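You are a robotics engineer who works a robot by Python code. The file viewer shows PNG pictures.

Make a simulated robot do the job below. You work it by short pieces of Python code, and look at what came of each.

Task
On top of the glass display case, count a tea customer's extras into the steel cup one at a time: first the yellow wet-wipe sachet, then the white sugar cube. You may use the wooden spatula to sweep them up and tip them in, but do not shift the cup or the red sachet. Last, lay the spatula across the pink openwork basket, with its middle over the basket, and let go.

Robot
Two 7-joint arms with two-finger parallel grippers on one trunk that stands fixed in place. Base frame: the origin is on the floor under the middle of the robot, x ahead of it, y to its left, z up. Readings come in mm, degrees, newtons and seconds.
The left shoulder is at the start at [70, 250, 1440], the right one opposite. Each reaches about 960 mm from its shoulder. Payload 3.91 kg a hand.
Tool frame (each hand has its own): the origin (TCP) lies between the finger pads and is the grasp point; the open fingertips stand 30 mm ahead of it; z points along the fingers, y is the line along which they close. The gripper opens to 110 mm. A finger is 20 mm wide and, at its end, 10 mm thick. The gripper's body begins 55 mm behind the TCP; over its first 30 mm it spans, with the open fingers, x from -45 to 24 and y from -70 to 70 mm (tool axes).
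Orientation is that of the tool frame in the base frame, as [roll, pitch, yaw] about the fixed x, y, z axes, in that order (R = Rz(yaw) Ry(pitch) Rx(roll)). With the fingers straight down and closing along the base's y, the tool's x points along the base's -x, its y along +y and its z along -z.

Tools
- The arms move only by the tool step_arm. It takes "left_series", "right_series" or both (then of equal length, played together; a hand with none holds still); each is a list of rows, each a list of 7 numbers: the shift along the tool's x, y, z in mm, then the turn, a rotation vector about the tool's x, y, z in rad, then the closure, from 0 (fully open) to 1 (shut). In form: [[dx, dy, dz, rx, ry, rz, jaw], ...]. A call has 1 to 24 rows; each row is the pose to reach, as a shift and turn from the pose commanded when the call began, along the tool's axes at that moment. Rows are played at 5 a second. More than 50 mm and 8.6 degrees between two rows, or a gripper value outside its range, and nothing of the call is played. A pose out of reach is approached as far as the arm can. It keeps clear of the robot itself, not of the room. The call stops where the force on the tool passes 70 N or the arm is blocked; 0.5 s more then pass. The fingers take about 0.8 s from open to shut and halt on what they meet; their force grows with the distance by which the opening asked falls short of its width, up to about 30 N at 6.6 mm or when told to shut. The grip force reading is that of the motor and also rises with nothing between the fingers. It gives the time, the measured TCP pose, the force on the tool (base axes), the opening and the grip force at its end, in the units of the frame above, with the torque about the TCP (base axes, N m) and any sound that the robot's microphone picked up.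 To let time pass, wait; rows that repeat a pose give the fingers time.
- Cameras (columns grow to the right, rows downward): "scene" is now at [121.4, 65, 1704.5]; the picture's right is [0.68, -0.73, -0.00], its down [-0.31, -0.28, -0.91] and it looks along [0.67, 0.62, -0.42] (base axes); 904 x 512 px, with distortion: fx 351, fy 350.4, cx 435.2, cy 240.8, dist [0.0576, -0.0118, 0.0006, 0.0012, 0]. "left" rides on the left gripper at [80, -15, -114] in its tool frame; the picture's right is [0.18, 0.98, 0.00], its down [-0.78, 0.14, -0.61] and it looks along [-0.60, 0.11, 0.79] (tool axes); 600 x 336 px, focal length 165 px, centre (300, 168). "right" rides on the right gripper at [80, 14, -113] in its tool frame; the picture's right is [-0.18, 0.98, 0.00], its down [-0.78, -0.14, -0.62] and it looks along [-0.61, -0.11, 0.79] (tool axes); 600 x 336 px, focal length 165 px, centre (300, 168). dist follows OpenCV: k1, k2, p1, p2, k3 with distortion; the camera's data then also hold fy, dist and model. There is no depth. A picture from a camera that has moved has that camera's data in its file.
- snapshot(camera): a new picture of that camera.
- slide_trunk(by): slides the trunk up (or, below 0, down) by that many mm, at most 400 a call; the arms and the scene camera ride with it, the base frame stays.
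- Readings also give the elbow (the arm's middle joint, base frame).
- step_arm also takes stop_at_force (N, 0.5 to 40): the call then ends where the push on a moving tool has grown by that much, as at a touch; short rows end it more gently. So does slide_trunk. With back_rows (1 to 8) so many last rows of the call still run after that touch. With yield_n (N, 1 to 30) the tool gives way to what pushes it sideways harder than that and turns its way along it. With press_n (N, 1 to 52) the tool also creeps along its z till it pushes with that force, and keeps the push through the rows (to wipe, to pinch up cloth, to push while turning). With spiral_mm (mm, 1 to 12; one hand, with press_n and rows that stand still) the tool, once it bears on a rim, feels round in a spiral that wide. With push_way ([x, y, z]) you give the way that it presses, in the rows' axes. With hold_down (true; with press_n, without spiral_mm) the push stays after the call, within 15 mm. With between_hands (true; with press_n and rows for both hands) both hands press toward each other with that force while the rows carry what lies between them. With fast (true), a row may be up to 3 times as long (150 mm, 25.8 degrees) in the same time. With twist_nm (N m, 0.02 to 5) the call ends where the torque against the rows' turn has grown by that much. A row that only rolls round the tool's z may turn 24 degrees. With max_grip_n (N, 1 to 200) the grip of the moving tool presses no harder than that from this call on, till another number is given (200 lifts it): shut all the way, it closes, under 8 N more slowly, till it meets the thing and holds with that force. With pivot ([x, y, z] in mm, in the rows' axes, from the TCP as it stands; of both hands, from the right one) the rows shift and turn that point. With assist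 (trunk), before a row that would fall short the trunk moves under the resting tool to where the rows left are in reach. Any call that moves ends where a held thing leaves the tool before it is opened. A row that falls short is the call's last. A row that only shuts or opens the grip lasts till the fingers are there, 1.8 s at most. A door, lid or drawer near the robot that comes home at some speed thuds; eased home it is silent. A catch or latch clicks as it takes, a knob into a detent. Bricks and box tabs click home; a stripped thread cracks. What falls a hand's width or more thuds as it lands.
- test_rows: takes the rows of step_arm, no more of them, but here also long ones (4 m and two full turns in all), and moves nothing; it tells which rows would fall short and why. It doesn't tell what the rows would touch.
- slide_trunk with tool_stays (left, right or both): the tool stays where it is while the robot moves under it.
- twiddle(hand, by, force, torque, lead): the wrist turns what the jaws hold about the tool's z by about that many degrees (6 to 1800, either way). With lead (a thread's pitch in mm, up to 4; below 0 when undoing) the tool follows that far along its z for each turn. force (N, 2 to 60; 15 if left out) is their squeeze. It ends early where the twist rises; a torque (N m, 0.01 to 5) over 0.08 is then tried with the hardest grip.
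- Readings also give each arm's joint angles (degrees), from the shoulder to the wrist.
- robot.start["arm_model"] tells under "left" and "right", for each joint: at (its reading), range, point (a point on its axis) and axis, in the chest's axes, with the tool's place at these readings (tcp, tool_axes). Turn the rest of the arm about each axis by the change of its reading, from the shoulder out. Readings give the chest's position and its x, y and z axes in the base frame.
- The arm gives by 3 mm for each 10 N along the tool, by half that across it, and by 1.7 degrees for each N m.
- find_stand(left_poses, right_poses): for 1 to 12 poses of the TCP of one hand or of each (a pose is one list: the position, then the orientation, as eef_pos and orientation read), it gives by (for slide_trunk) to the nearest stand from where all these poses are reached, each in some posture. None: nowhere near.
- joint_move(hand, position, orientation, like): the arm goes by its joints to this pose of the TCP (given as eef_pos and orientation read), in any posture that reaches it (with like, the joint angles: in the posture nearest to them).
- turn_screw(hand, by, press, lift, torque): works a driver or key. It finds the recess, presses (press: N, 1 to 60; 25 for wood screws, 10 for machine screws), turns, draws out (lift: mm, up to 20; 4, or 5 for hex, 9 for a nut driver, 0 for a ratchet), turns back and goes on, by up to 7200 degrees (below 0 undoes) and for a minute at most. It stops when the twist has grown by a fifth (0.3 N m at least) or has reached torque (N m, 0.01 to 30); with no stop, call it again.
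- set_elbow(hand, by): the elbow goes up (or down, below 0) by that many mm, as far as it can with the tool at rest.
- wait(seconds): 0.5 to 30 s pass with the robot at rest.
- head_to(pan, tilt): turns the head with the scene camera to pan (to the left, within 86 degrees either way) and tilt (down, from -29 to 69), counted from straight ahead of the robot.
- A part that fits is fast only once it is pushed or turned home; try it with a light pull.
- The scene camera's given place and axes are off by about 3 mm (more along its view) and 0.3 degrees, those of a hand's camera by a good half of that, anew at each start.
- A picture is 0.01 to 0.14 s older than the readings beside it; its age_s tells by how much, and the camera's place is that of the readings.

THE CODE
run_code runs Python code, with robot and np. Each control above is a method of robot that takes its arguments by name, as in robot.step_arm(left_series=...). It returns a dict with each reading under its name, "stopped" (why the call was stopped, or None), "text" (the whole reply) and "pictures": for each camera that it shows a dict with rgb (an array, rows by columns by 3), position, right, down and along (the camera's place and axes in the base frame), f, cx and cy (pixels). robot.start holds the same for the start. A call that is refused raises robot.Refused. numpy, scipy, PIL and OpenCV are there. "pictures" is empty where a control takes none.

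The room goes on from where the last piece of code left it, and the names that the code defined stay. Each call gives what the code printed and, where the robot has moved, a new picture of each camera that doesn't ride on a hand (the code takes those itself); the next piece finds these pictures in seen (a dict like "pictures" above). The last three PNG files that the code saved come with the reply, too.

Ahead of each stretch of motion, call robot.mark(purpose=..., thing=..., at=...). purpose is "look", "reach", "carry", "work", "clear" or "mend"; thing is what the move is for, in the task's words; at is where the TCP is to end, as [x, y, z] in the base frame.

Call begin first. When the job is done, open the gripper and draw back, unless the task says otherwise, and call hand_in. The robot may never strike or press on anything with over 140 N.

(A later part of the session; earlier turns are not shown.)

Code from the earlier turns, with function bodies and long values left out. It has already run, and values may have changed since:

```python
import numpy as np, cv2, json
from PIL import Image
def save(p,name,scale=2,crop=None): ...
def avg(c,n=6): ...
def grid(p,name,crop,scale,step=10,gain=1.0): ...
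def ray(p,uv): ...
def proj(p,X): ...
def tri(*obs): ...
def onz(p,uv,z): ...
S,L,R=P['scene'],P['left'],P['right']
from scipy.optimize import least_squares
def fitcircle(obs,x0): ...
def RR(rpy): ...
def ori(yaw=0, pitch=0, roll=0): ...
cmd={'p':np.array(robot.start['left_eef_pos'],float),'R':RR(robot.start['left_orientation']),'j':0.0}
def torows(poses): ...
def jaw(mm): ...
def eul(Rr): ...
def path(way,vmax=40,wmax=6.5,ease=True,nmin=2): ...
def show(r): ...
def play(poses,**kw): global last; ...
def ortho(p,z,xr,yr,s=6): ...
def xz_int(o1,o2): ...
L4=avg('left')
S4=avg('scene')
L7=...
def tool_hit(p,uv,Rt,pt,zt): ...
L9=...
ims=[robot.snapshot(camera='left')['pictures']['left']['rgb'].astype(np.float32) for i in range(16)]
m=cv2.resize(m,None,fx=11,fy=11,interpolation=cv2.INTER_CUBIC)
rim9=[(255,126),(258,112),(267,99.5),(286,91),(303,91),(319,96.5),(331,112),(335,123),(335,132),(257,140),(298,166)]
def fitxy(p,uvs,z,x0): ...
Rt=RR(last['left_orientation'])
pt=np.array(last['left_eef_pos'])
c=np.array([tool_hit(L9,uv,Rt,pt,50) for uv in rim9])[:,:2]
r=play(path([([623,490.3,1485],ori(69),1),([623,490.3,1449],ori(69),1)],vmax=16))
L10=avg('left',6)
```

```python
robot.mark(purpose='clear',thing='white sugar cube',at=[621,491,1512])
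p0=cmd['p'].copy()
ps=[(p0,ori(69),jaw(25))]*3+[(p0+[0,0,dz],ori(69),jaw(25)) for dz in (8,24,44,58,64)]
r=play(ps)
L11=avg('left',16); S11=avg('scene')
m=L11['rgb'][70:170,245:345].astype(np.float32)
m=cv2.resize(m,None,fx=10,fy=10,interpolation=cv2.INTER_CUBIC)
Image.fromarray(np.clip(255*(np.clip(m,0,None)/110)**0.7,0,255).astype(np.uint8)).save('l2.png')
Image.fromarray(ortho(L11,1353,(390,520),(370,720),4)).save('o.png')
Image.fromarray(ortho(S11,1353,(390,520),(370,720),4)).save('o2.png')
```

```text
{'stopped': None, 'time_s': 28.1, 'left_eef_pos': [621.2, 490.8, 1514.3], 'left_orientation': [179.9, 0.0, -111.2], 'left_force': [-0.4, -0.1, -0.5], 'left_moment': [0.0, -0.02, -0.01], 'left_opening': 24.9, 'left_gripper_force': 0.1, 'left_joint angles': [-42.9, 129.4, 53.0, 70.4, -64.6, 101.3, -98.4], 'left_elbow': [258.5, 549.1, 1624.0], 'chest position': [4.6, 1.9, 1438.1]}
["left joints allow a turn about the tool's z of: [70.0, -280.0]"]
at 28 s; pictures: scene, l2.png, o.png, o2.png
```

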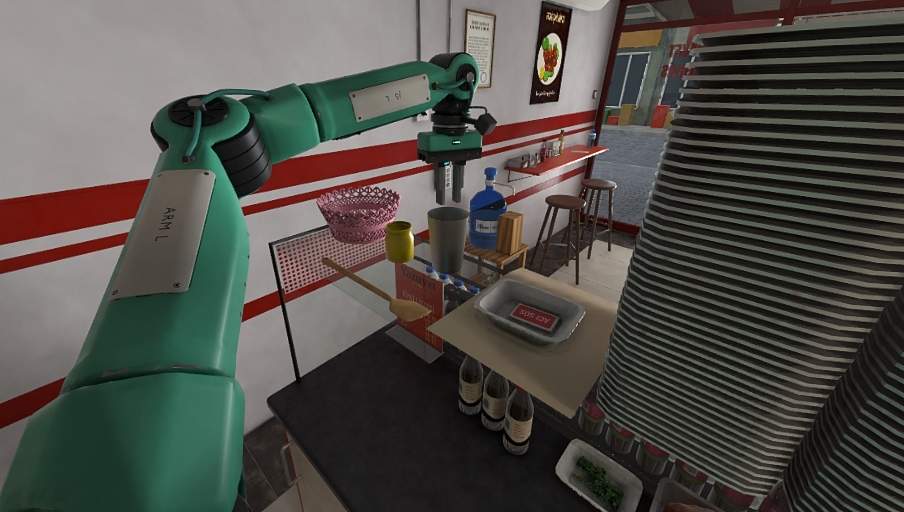

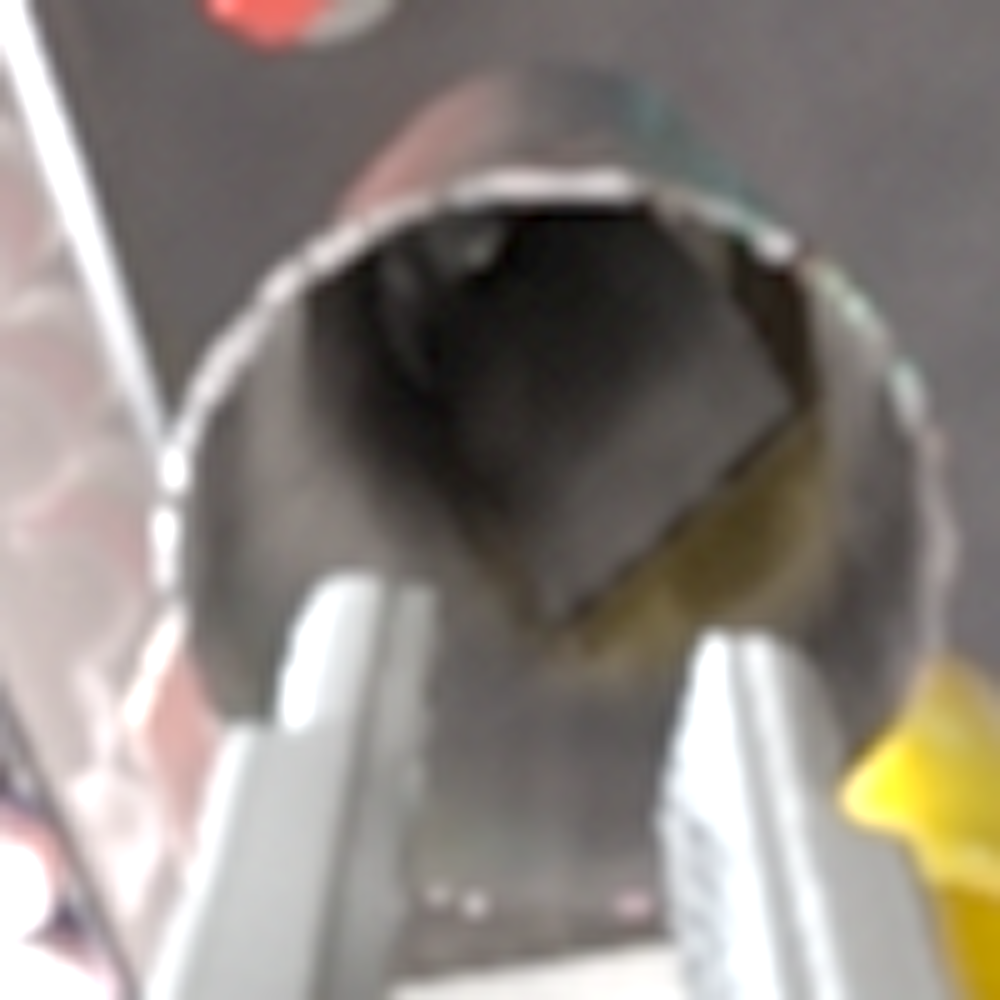

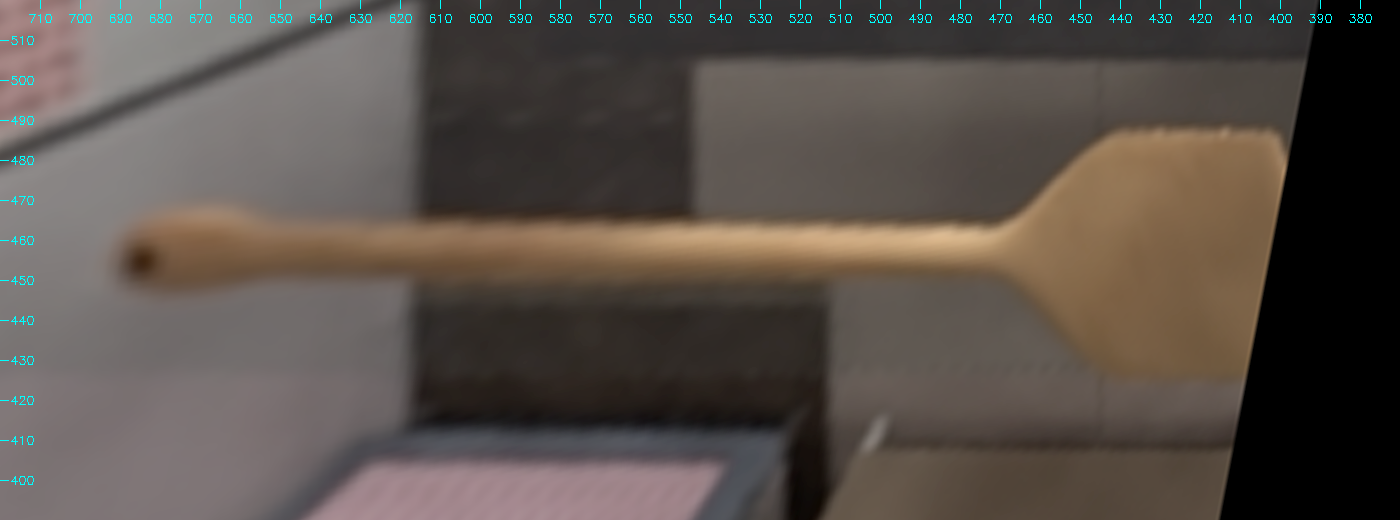

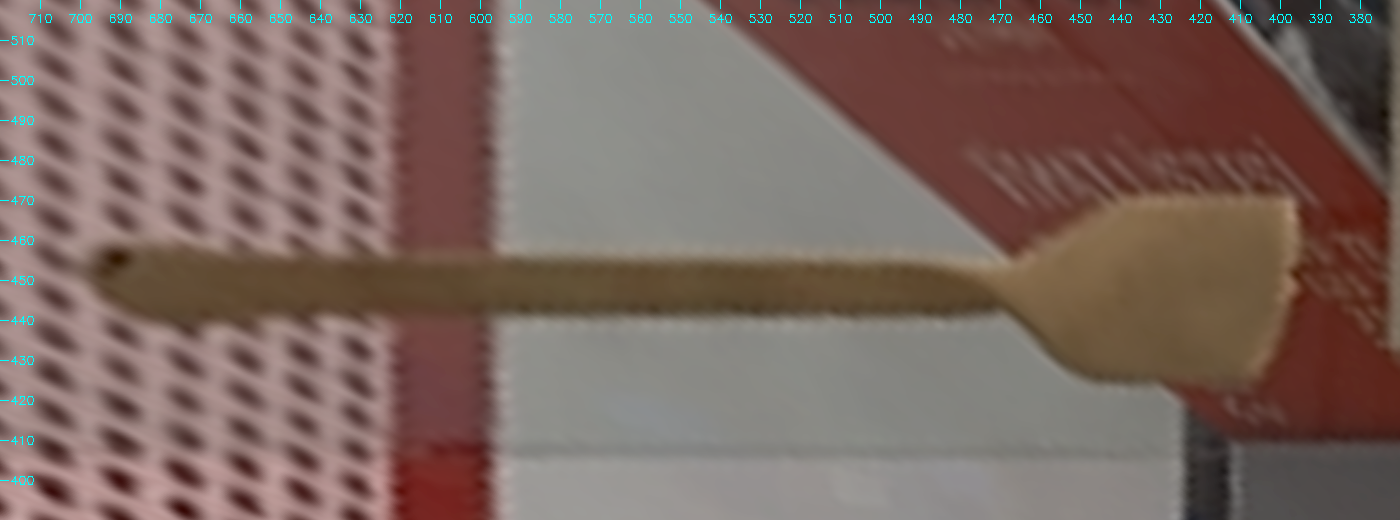

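```python
print('keypad',tri((S,(444,174)),(R,(513,236))), 'switch',tri((S4,(423,112)),(L4,(431,152))))
print('case corner',tri((S,(270,242)),(L,(446,131.5))))
print('fridge pink',tri((L7,(480,148)),(L9,(477,128))))
way=[([565,505,1512],ori(76),jaw(32)),([470,535,1465],ori(88),jaw(42)),([453,540,1420],ori(90),jaw(44))]
ps=path(way,vmax=32)
for q in ps: print(np.round(q[0]),eul(q[1]))
rest=[([453,540,1374],ori(90),1),([453,545,1500],ori(90),1),([520,650,1520],ori(90),1),([601,755,1510],ori(90),1),([601,755,1462],ori(90),1),([601,755,1540],ori(90),1)]
t=robot.test_rows(left_series=torows(ps+rest));print(t['text'])
```

```text
keypad (array([1936.7, 1664.3, 1101.4]), [[-0.3, -0.2], [-0.4, -0.0]]) switch (array([1831.5, 1751.3, 1504.5]), [[0.3, 0.1], [0.3, 0.2]])
case corner (array([ 407.3,  859. , 1355.4]), [[-1.5, 0.1], [-1.1, 0.7]])
fridge pink (array([-490.5, 1110.9,  560. ]), [[1.6, -0.2], [-1.6, 0.3]])
[ 610.  494. 1513.] [-180.0, 0.0, -109.4]
[ 585.  500. 1513.] [-180.0, 0.0, -106.4]
[ 557.  507. 1511.] [-180.0, 0.0, -103.0]
[ 527.  516. 1504.] [-180.0, 0.0, -99.2]
[ 499.  526. 1490.] [-180.0, 0.0, -95.6]
[ 476.  533. 1472.] [-180.0, 0.0, -92.8]
[ 462.  537. 1451.] [-180.0, 0.0, -91.0]
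[ 455.  539. 1430.] [-180.0, 0.0, -90.2]
[ 453.  540. 1420.] [-180.0, 0.0, -90.0]
left hand would fall short: row 13, 15 (row 13: joint 4 at its end (1 is at the shoulder); short by 5.0 mm and 0.0 degrees; the last pose is in reach with the trunk moved by 50.0 mm; with assist the robot looks for a place from which the rows are in reach)
at 28 s; pictures: scene
```

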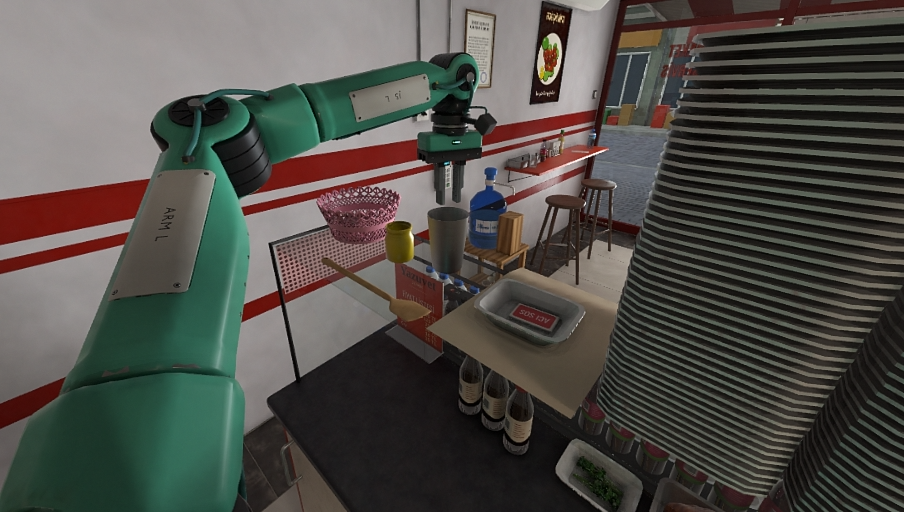

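```python
G=ori(90,12)
way=[([565,502,1512],ori(76,3),jaw(32)),([470,522,1465],ori(88,10),jaw(42)),([454,526,1420],G,jaw(44))]
ps=path(way,vmax=32)
rest=[([453,528,1375],G,1),([453,535,1500],G,1),([520,640,1520],G,1),([601,742,1510],G,1),([601,742,1462],G,1),([601,730,1540],G,1)]
t=robot.test_rows(left_series=torows(ps+rest));print(t['text'])
if 'every row' in t['text']:
    robot.mark(purpose='reach',thing='wooden spatula',at=[453,526,1420])
    r=play(ps)
    L12=avg('left'); S12=avg('scene')
    grid(L12,'l.png',(0,0,600,336),2.5,step=20,gain=1.2)
    Image.fromarray(ortho(L12,1350,(390,520),(370,720),4)).save('o.png')
    grid(S12,'s.png',(290,130,490,340),5,step=10,gain=1.3)
```

```text
every row is in reach
{'stopped': None, 'time_s': 30.6, 'left_eef_pos': [454.8, 526.2, 1420.4], 'left_orientation': [179.8, 12.2, -90.3], 'left_force': [-0.6, -0.2, -0.1], 'left_moment': [0.03, 0.02, 0.02], 'left_opening': 43.4, 'left_gripper_force': 0.1, 'left_joint angles': [-17.6, 104.3, 33.5, 109.7, -83.1, 104.8, -65.1], 'left_elbow': [118.2, 635.7, 1542.4], 'chest position': [4.2, 2.6, 1441.2]}
["left joints allow a turn about the tool's z of: [100.0, -240.0]"]
at 31 s; pictures: scene, l.png, o.png, s.png
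```

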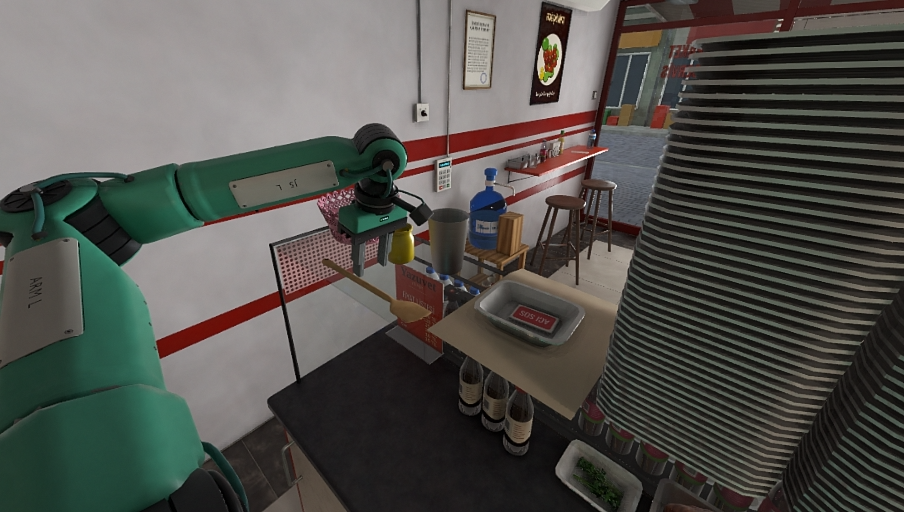

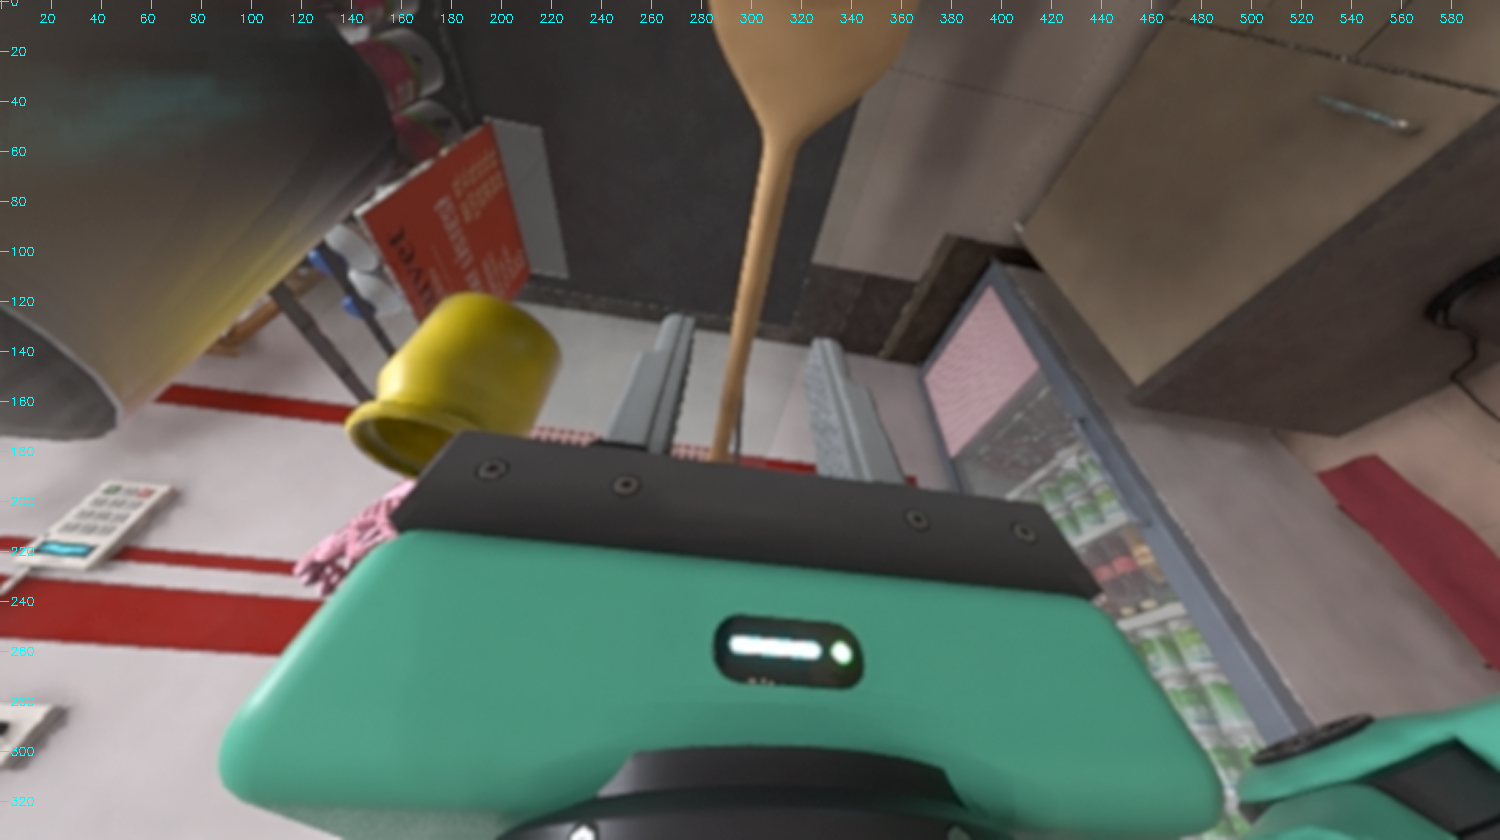

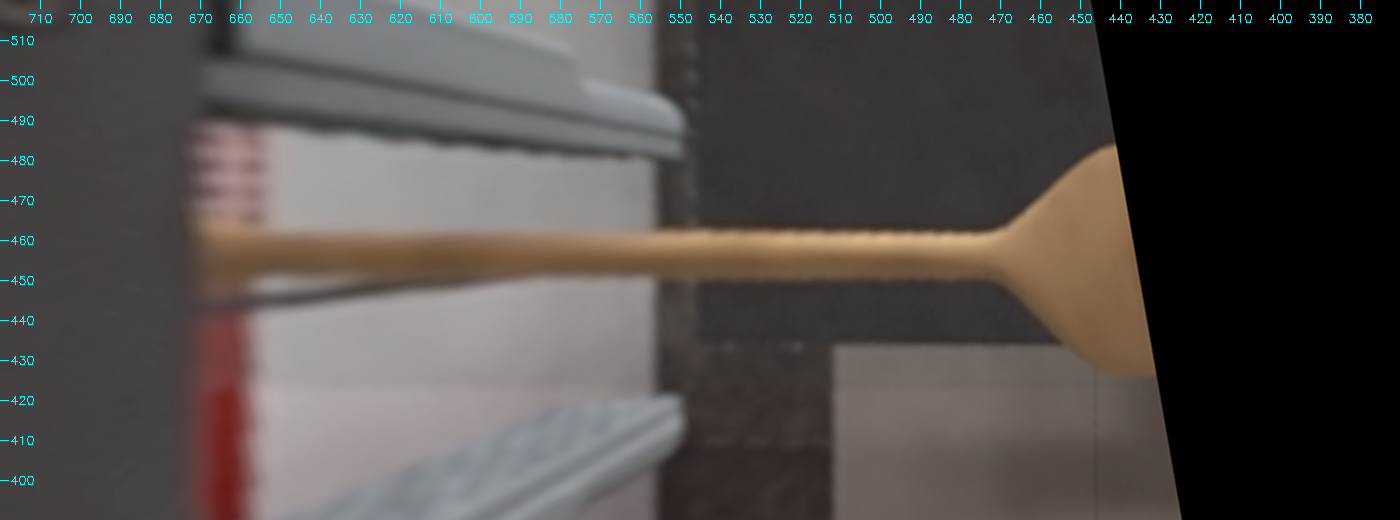

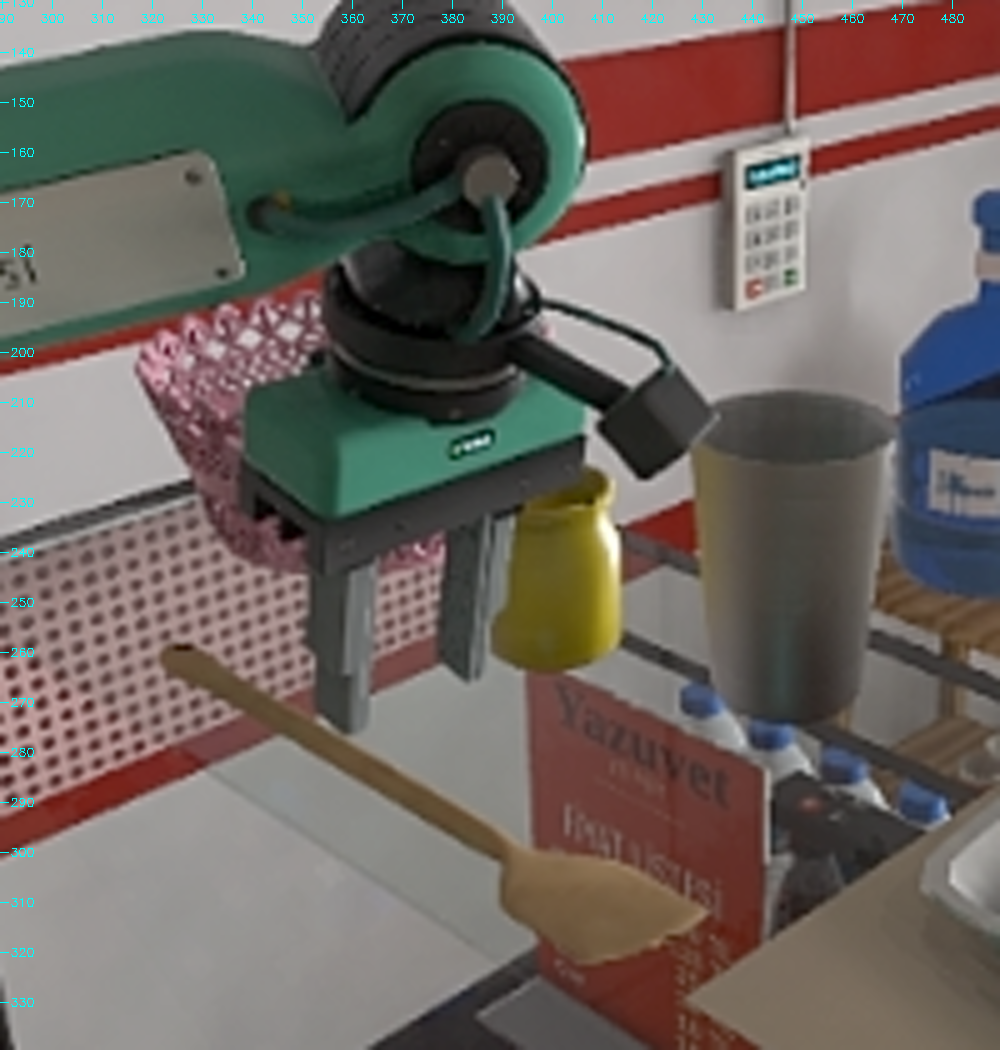

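```python
robot.mark(purpose='reach',thing='wooden spatula',at=[454,528,1376])
r=play(path([([454,528,1385],G,jaw(34))],vmax=16))
r=play([([454,528,z],G,jaw(34)) for z in (1381,1378,1375.5)],stop_at_force=3)
L13=avg('left',3)
grid(L13,'l.png',(230,60,380,200),7,step=10,gain=1.2)
```

```text
{'stopped': None, 'time_s': 31.6, 'left_eef_pos': [453.2, 528.5, 1383.1], 'left_orientation': [179.6, 12.1, -90.3], 'left_force': [-0.2, -0.2, -0.6], 'left_moment': [0.01, -0.01, 0.0], 'left_opening': 34.3, 'left_gripper_force': 0.1, 'left_joint angles': [-18.9, 102.0, 31.2, 111.7, -85.9, 102.3, -64.4], 'left_elbow': [114.7, 638.5, 1521.0], 'chest position': [4.2, 3.1, 1441.2]}
["left joints allow a turn about the tool's z of: [100.0, -230.0]"]
{'stopped': None, 'time_s': 32.5, 'left_eef_pos': [452.1, 529.4, 1374.1], 'left_orientation': [179.6, 12.1, -90.3], 'left_force': [-0.8, 0.4, 0.1], 'left_moment': [-0.01, 0.02, 0.03], 'left_opening': 34.3, 'left_gripper_force': 0.1, 'left_joint angles': [-19.2, 101.4, 30.5, 112.1, -86.8, 101.6, -64.2], 'left_elbow': [118.4, 640.1, 1521.7], 'chest position': [4.1, 2.9, 1441.2]}
["left joints allow a turn about the tool's z of: [100.0, -230.0]"]
at 33 s; pictures: scene, l.png
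```

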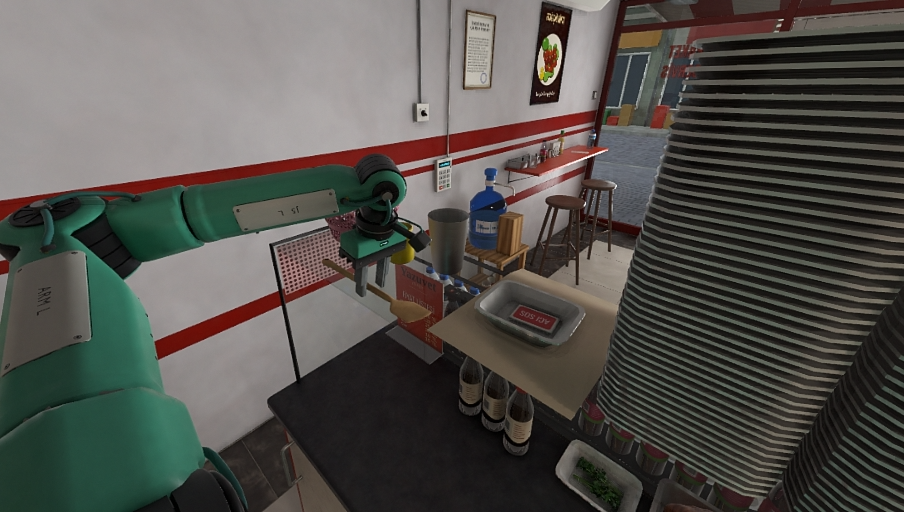

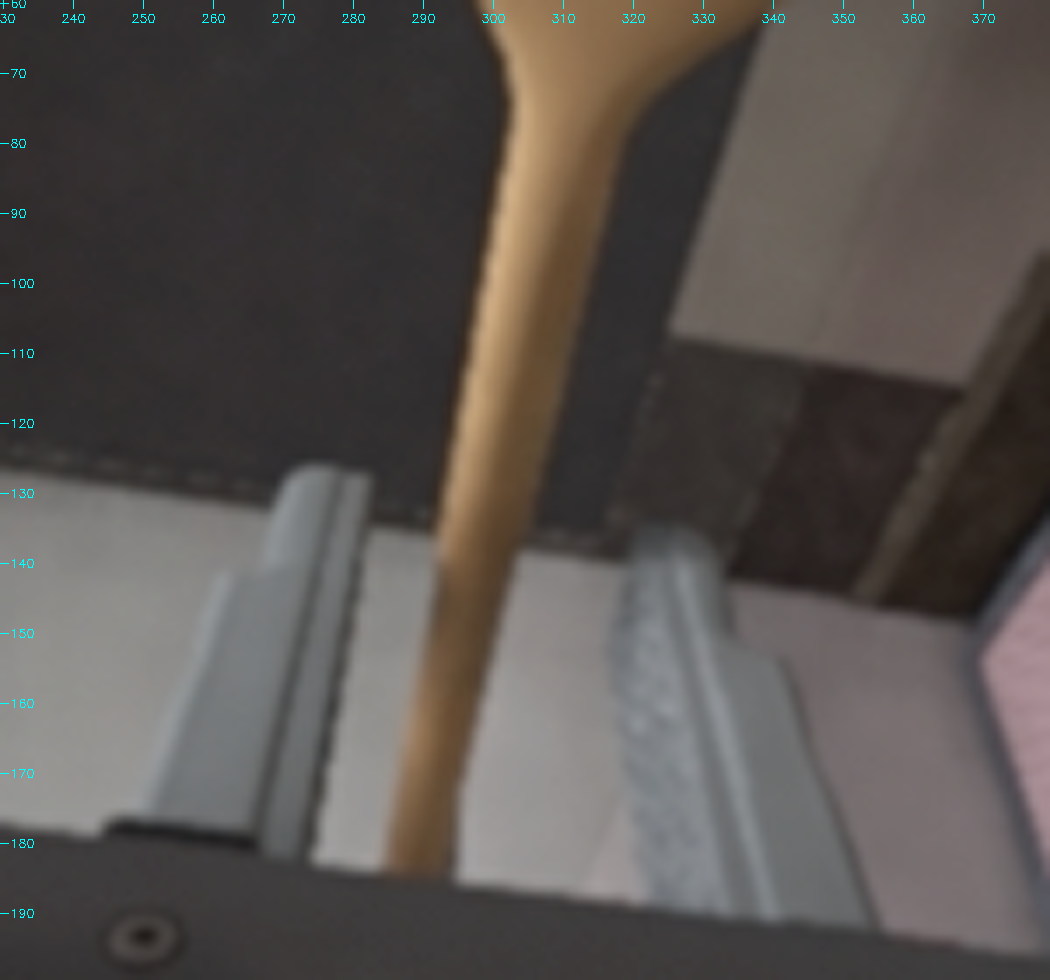

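```python
r=play([([455,528,1375.5],G,1.0)],max_grip_n=20)
if 7<r['left_opening']<16:
    way=[([455,529,1410],G,1),([458,545,1485],G,1),([515,640,1513],G,1),([600,742,1500],G,1)]
    ps=[([455,528,1381],G,1)]+path(way,vmax=30)
    for q in ps: print(np.round(q[0]))
    t=robot.test_rows(left_series=torows(ps));print(t['text'])
    if 'every row' in t['text']:
        robot.mark(purpose='carry',thing='wooden spatula',at=[600,742,1500])
        r=play(ps)
        L14=avg('left'); S14=avg('scene')
        grid(L14,'l.png',(0,0,600,336),2.5,step=20,gain=1.2)
        grid(S14,'s.png',(280,130,480,290),6.5,step=10,gain=1.3)
```

```text
{'stopped': None, 'time_s': 33.7, 'left_eef_pos': [454.8, 529.7, 1375.9], 'left_orientation': [179.8, 12.2, -90.3], 'left_force': [0.1, -0.6, 0.1], 'left_moment': [0.07, 0.01, -0.01], 'left_opening': 10.5, 'left_gripper_force': 18.5, 'left_joint angles': [-19.3, 101.6, 30.5, 112.1, -86.7, 101.3, -64.2], 'left_elbow': [117.5, 640.6, 1520.1], 'chest position': [3.8, 3.0, 1441.2]}
["left joints allow a turn about the tool's z of: [100.0, -230.0]"]
[ 455  528 1381]
[ 455.  528. 1389.]
[ 455.  529. 1413.]
[ 456.  533. 1447.]
[ 457.  540. 1476.]
[ 460.  551. 1491.]
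[ 472.  573. 1501.]
[ 489.  601. 1508.]
[ 508.  629. 1513.]
[ 524.  653. 1513.]
[ 542.  676. 1512.]
[ 560.  699. 1510.]
[ 580.  720. 1507.]
[ 594.  736. 1502.]
[ 600.  742. 1500.]
every row is in reach
{'stopped': None, 'time_s': 37.2, 'left_eef_pos': [600.0, 743.4, 1499.7], 'left_orientation': [179.9, 12.0, -90.4], 'left_force': [-0.3, -0.5, -0.7], 'left_moment': [-0.02, 0.02, -0.02], 'left_opening': 9.9, 'left_gripper_force': 18.3, 'left_joint angles': [-42.3, 130.7, 27.6, 41.4, -66.0, 93.1, -113.3], 'left_elbow': [261.9, 546.4, 1628.6], 'chest position': [4.7, 3.2, 1441.3]}
["left joints allow a turn about the tool's z of: [60.0, -290.0]"]
at 37 s; pictures: scene, l.png, s.png
```

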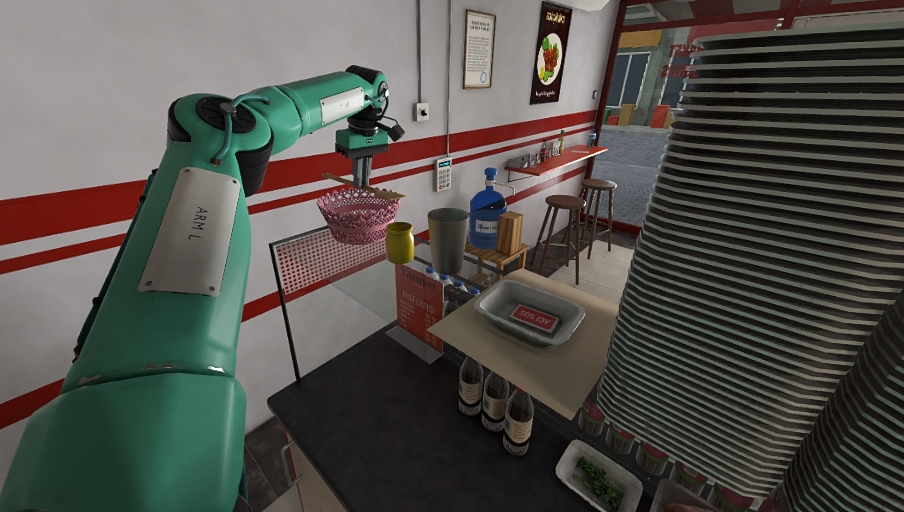

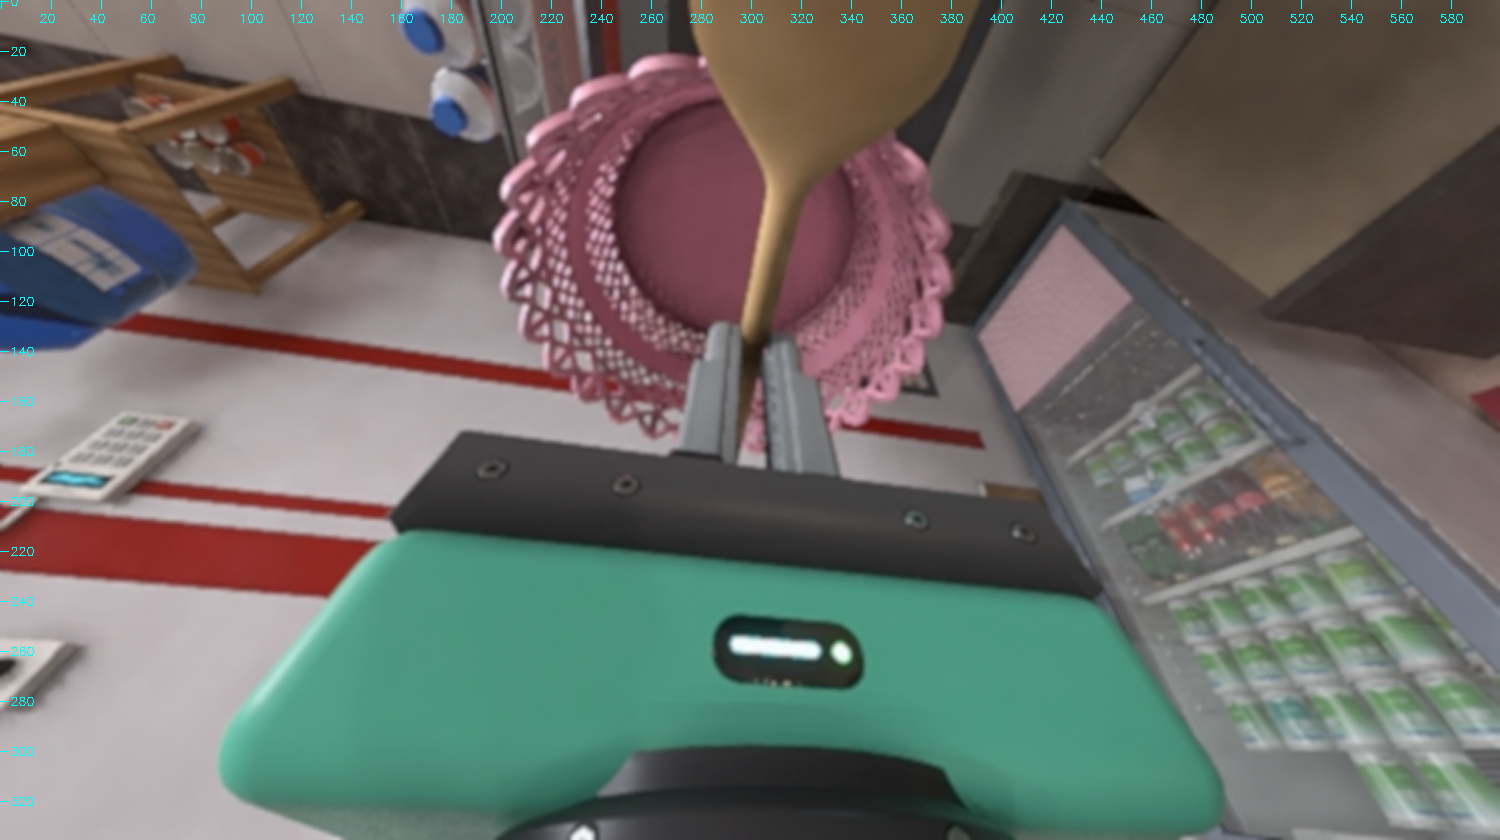

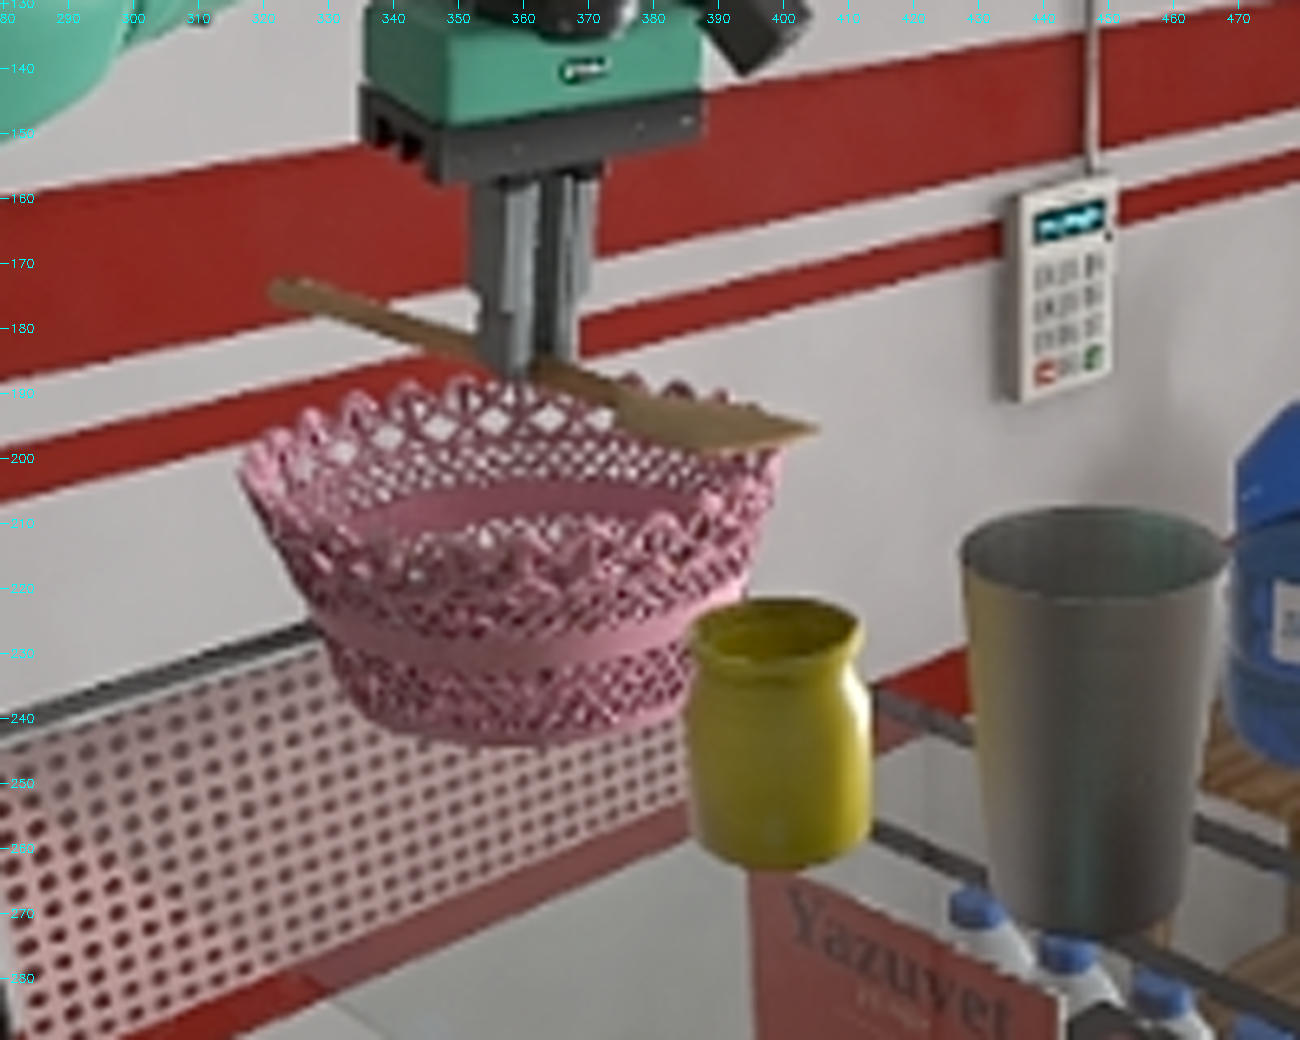

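```python
rim14=[(263,23),(236,32),(215,50),(202,72),(198.5,95),(202,114),(210,131),(220,146),(233,159),(248,167),(262,173),(302,180),(341,169),(355,158),(366,145),(374,130),(378,114),(377,92),(369,70)]
for z in (1430,1435,1440,1445): print(z,fitxy(L14,rim14,z,[600,760,100]))
base=[(246,85),(250,65),(262,49),(285,39),(252,107),(266,124),(322,124),(336,108),(341,88)]
print('base',fitxy(L14,base,1345,[600,760,70]))
rimS=[(316.3,200.5),(327.5,192.5),(350.5,187.7),(376.5,187),(384,188.5),(400,197),(381.5,208.5),(389,205.5),(333,210)]
print(fitcircle([(L14,rim14),(S14,rimS)],[603,760,1438,101]))
Image.fromarray(ortho(L14,1438,(470,740),(620,900),4)).save('o.png')
print('spat end',tri((S14,(322,174)),(S14,(322,174.01))) if 0 else '', [ (lambda o,d:(o+d*(600-o[0])/d[0]).round(1))(*ray(S14,uv)) for uv in [(322,174),(345,180.5),(375,191.5),(397,196.5)]])
```

```text
1430 (array([613.3, 767.1, 101. ]), array([-0.3,  0.3,  0.2,  0.8,  0.8,  0.2, -0.9, -0.1,  1.3, -1.8, -2.1,
        2. ,  1.9, -0.1, -0.7, -0.5, -0.3, -0.4, -0.3]))
1435 (array([613.4, 763.2,  98. ]), array([-0.3,  0.3,  0.2,  0.8,  0.9,  0.2, -0.9, -0.1,  1.3, -1.7, -2.1,
        1.9,  1.9, -0. , -0.7, -0.5, -0.3, -0.4, -0.3]))
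1440 (array([613.4, 759.4,  94.9]), array([-0.3,  0.3,  0.2,  0.7,  0.9,  0.2, -0.9, -0.1,  1.2, -1.7, -2. ,
        1.9,  1.8, -0.1, -0.6, -0.5, -0.3, -0.4, -0.3]))
1445 (array([613.5, 755.6,  91.8]), array([-0.2,  0.3,  0.2,  0.7,  0.7,  0.2, -0.9, -0.1,  1.1, -1.6, -1.9,
        1.9,  1.7, -0. , -0.6, -0.5, -0.3, -0.4, -0.3]))
base (array([614.7, 766.6,  71.5]), array([-0.2, -0.3, -0.1, -0. , -0.3,  1.1, -1.3,  0. ,  0.9]))
(array([ 613.4,  763. , 1435.9,   97.7]), array([0.5, 0.8, 0.5, 0.9, 0.8, 0.1, 0.9, 0.4, 0.4, 1. , 1. , 0.5, 0.7,
       0.3, 0.7, 0.5, 0.5, 0.5, 0.4, 5.2, 2. , 0.5, 0.1, 0.7, 2.8, 0.4,
       1.3, 0.7]))
spat end  [array([ 600. ,  918.5, 1471.2]), array([ 600. ,  812.7, 1473.3]), array([ 600. ,  695.2, 1469.4]), array([ 600. ,  619.6, 1473.9])]
at 37 s; pictures: o.png
```

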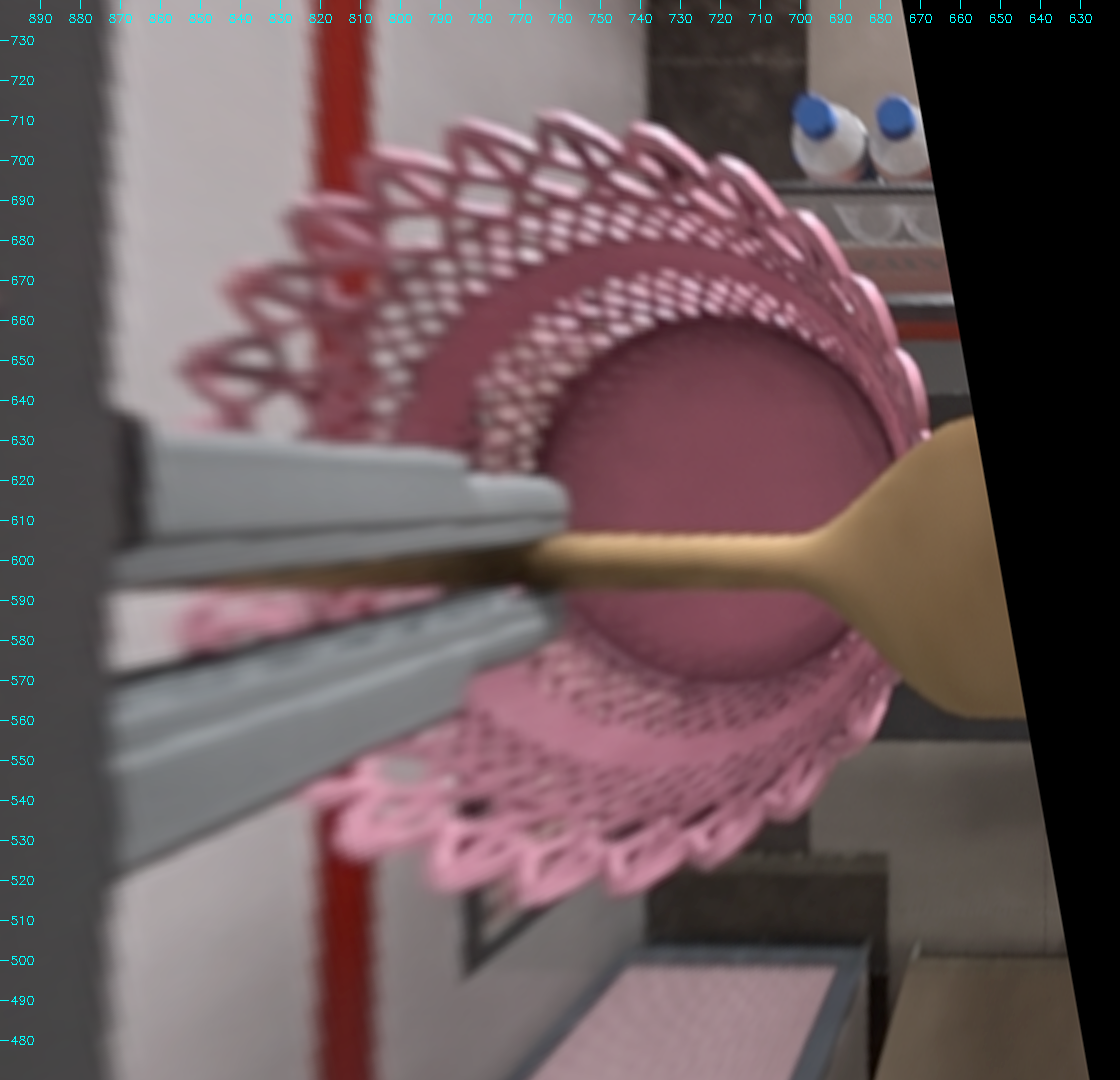

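```python
robot.mark(purpose='carry',thing='wooden spatula',at=[612,751,1463])
ps=path([([610,749.5,1488],G,1),([612,751,1474],G,1)],vmax=12)
r=play(ps)
r=play([([612,751,z],G,1) for z in np.arange(1472,1453,-1.5)],stop_at_force=1.8)
L15=avg('left'); S15=avg('scene')
grid(L15,'l.png',(150,0,450,200),4.5,step=20,gain=1.2)
grid(S15,'s.png',(290,150,440,260),9,step=10,gain=1.3)
```

```text
{'stopped': None, 'time_s': 38.3, 'left_eef_pos': [611.6, 751.2, 1474.0], 'left_orientation': [179.9, 12.0, -90.3], 'left_force': [-0.5, -0.6, -1.0], 'left_moment': [0.02, 0.02, -0.01], 'left_opening': 9.9, 'left_gripper_force': 17.8, 'left_joint angles': [-46.4, 130.8, 28.0, 38.7, -64.8, 90.9, -114.5], 'left_elbow': [274.1, 544.2, 1615.2], 'chest position': [4.4, 3.1, 1441.3]}
["left joints allow a turn about the tool's z of: [50.0, -290.0]"]
{'stopped': "stopped in row 12 (left hand): the force on the tool changed by as much as was asked; the commanded pose now lies on the row's line, as far along as the tool got", 'time_s': 41.1, 'left_eef_pos': [613.2, 750.5, 1459.8], 'left_orientation': [180.0, 12.2, -90.2], 'left_force': [-0.3, 0.2, 0.5], 'left_moment': [0.1, -0.01, 0.01], 'left_opening': 10.0, 'left_gripper_force': 18.4, 'left_joint angles': [-46.3, 129.9, 27.5, 41.2, -65.1, 89.2, -113.1], 'left_elbow': [271.1, 551.9, 1610.6], 'chest position': [4.5, 2.9, 1441.3]}
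["left joints allow a turn about the tool's z of: [60.0, -290.0]", "stopped in row 12 (left hand): the force on the tool changed by as much as was asked; the commanded pose now lies on the row's line, as far along as the tool got"]
at 41 s; pictures: scene, l.png, s.png
```

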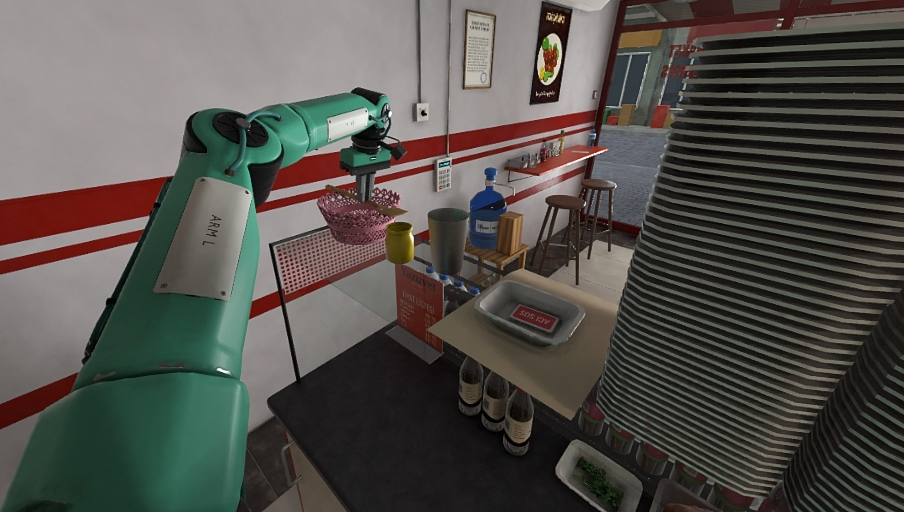

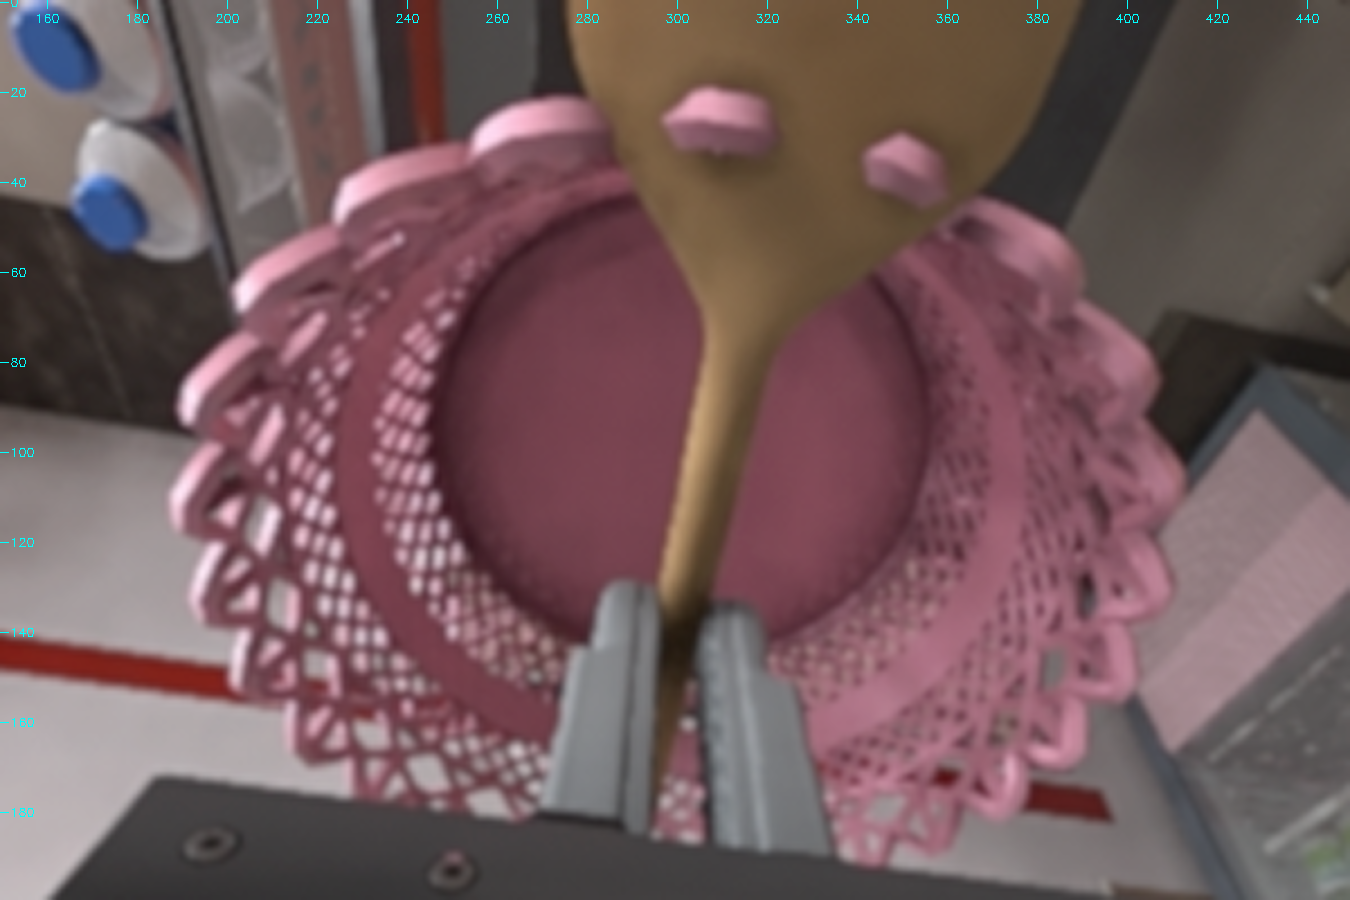

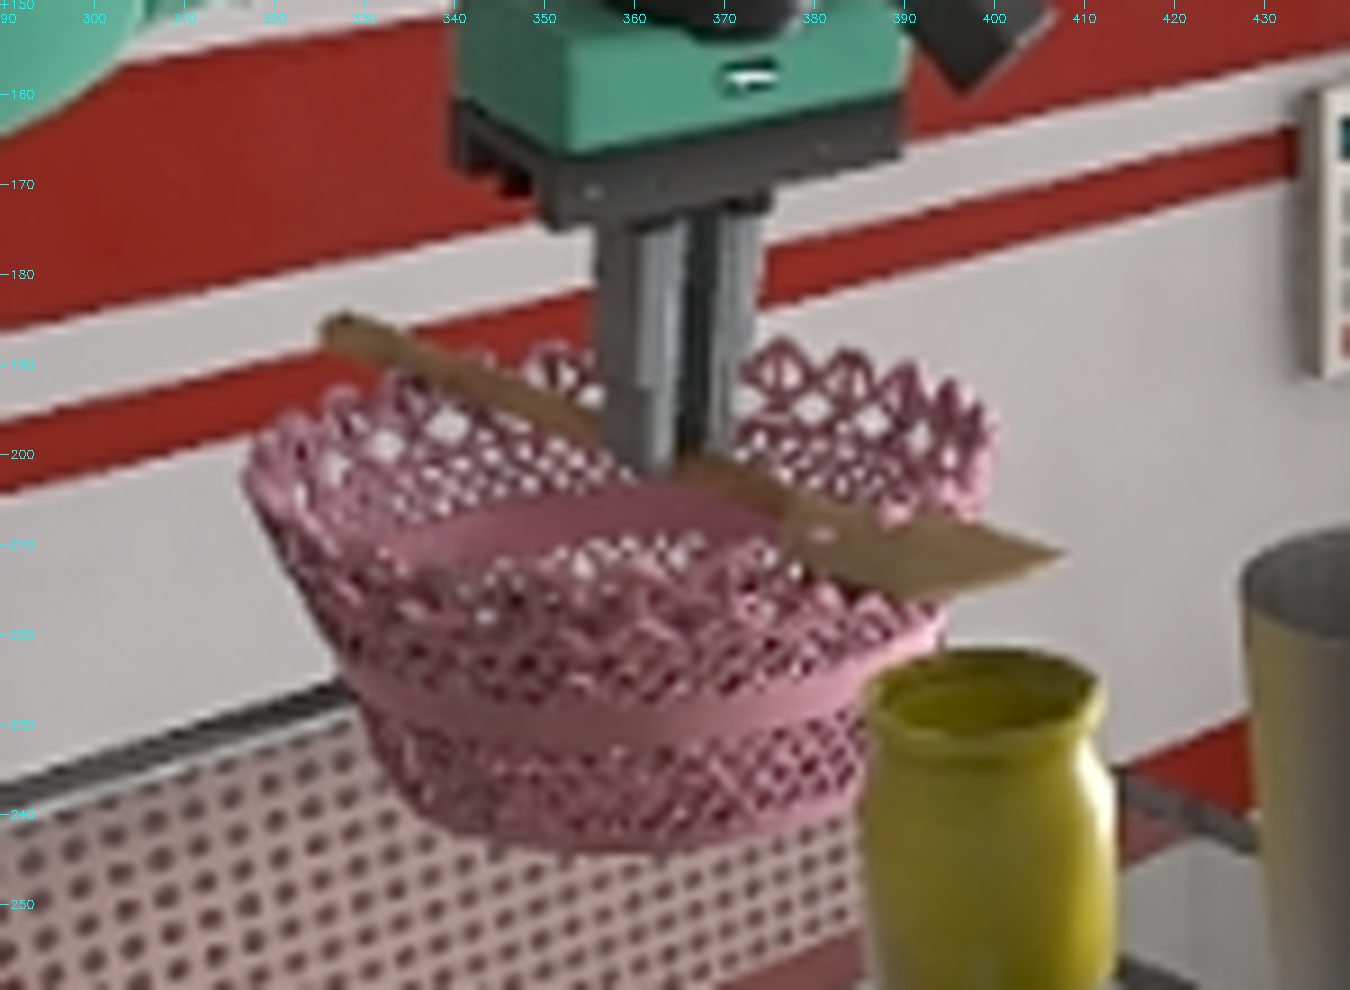

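```python
robot.mark(purpose='clear',thing='wooden spatula',at=[613,751,1460])
r=play([(cmd['p'],cmd['R'],jaw(w)) for w in (13,18,26,36,40)])
L16=avg('left'); S16=avg('scene')
grid(L16,'l.png',(150,0,450,200),4.5,step=20,gain=1.2)
grid(S16,'s.png',(290,150,440,260),9,step=10,gain=1.3)
```

```text
{'stopped': None, 'time_s': 42.8, 'left_eef_pos': [612.1, 751.0, 1460.4], 'left_orientation': [179.7, 12.0, -90.3], 'left_force': [-0.8, -0.7, -0.1], 'left_moment': [0.0, 0.01, 0.03], 'left_opening': 39.8, 'left_gripper_force': 0.0, 'left_joint angles': [-46.6, 130.1, 27.6, 40.6, -64.8, 89.6, -113.5], 'left_elbow': [274.2, 549.5, 1609.3], 'chest position': [4.7, 3.0, 1441.3]}
["left joints allow a turn about the tool's z of: [60.0, -290.0]"]
at 43 s; pictures: scene, l.png, s.png
```

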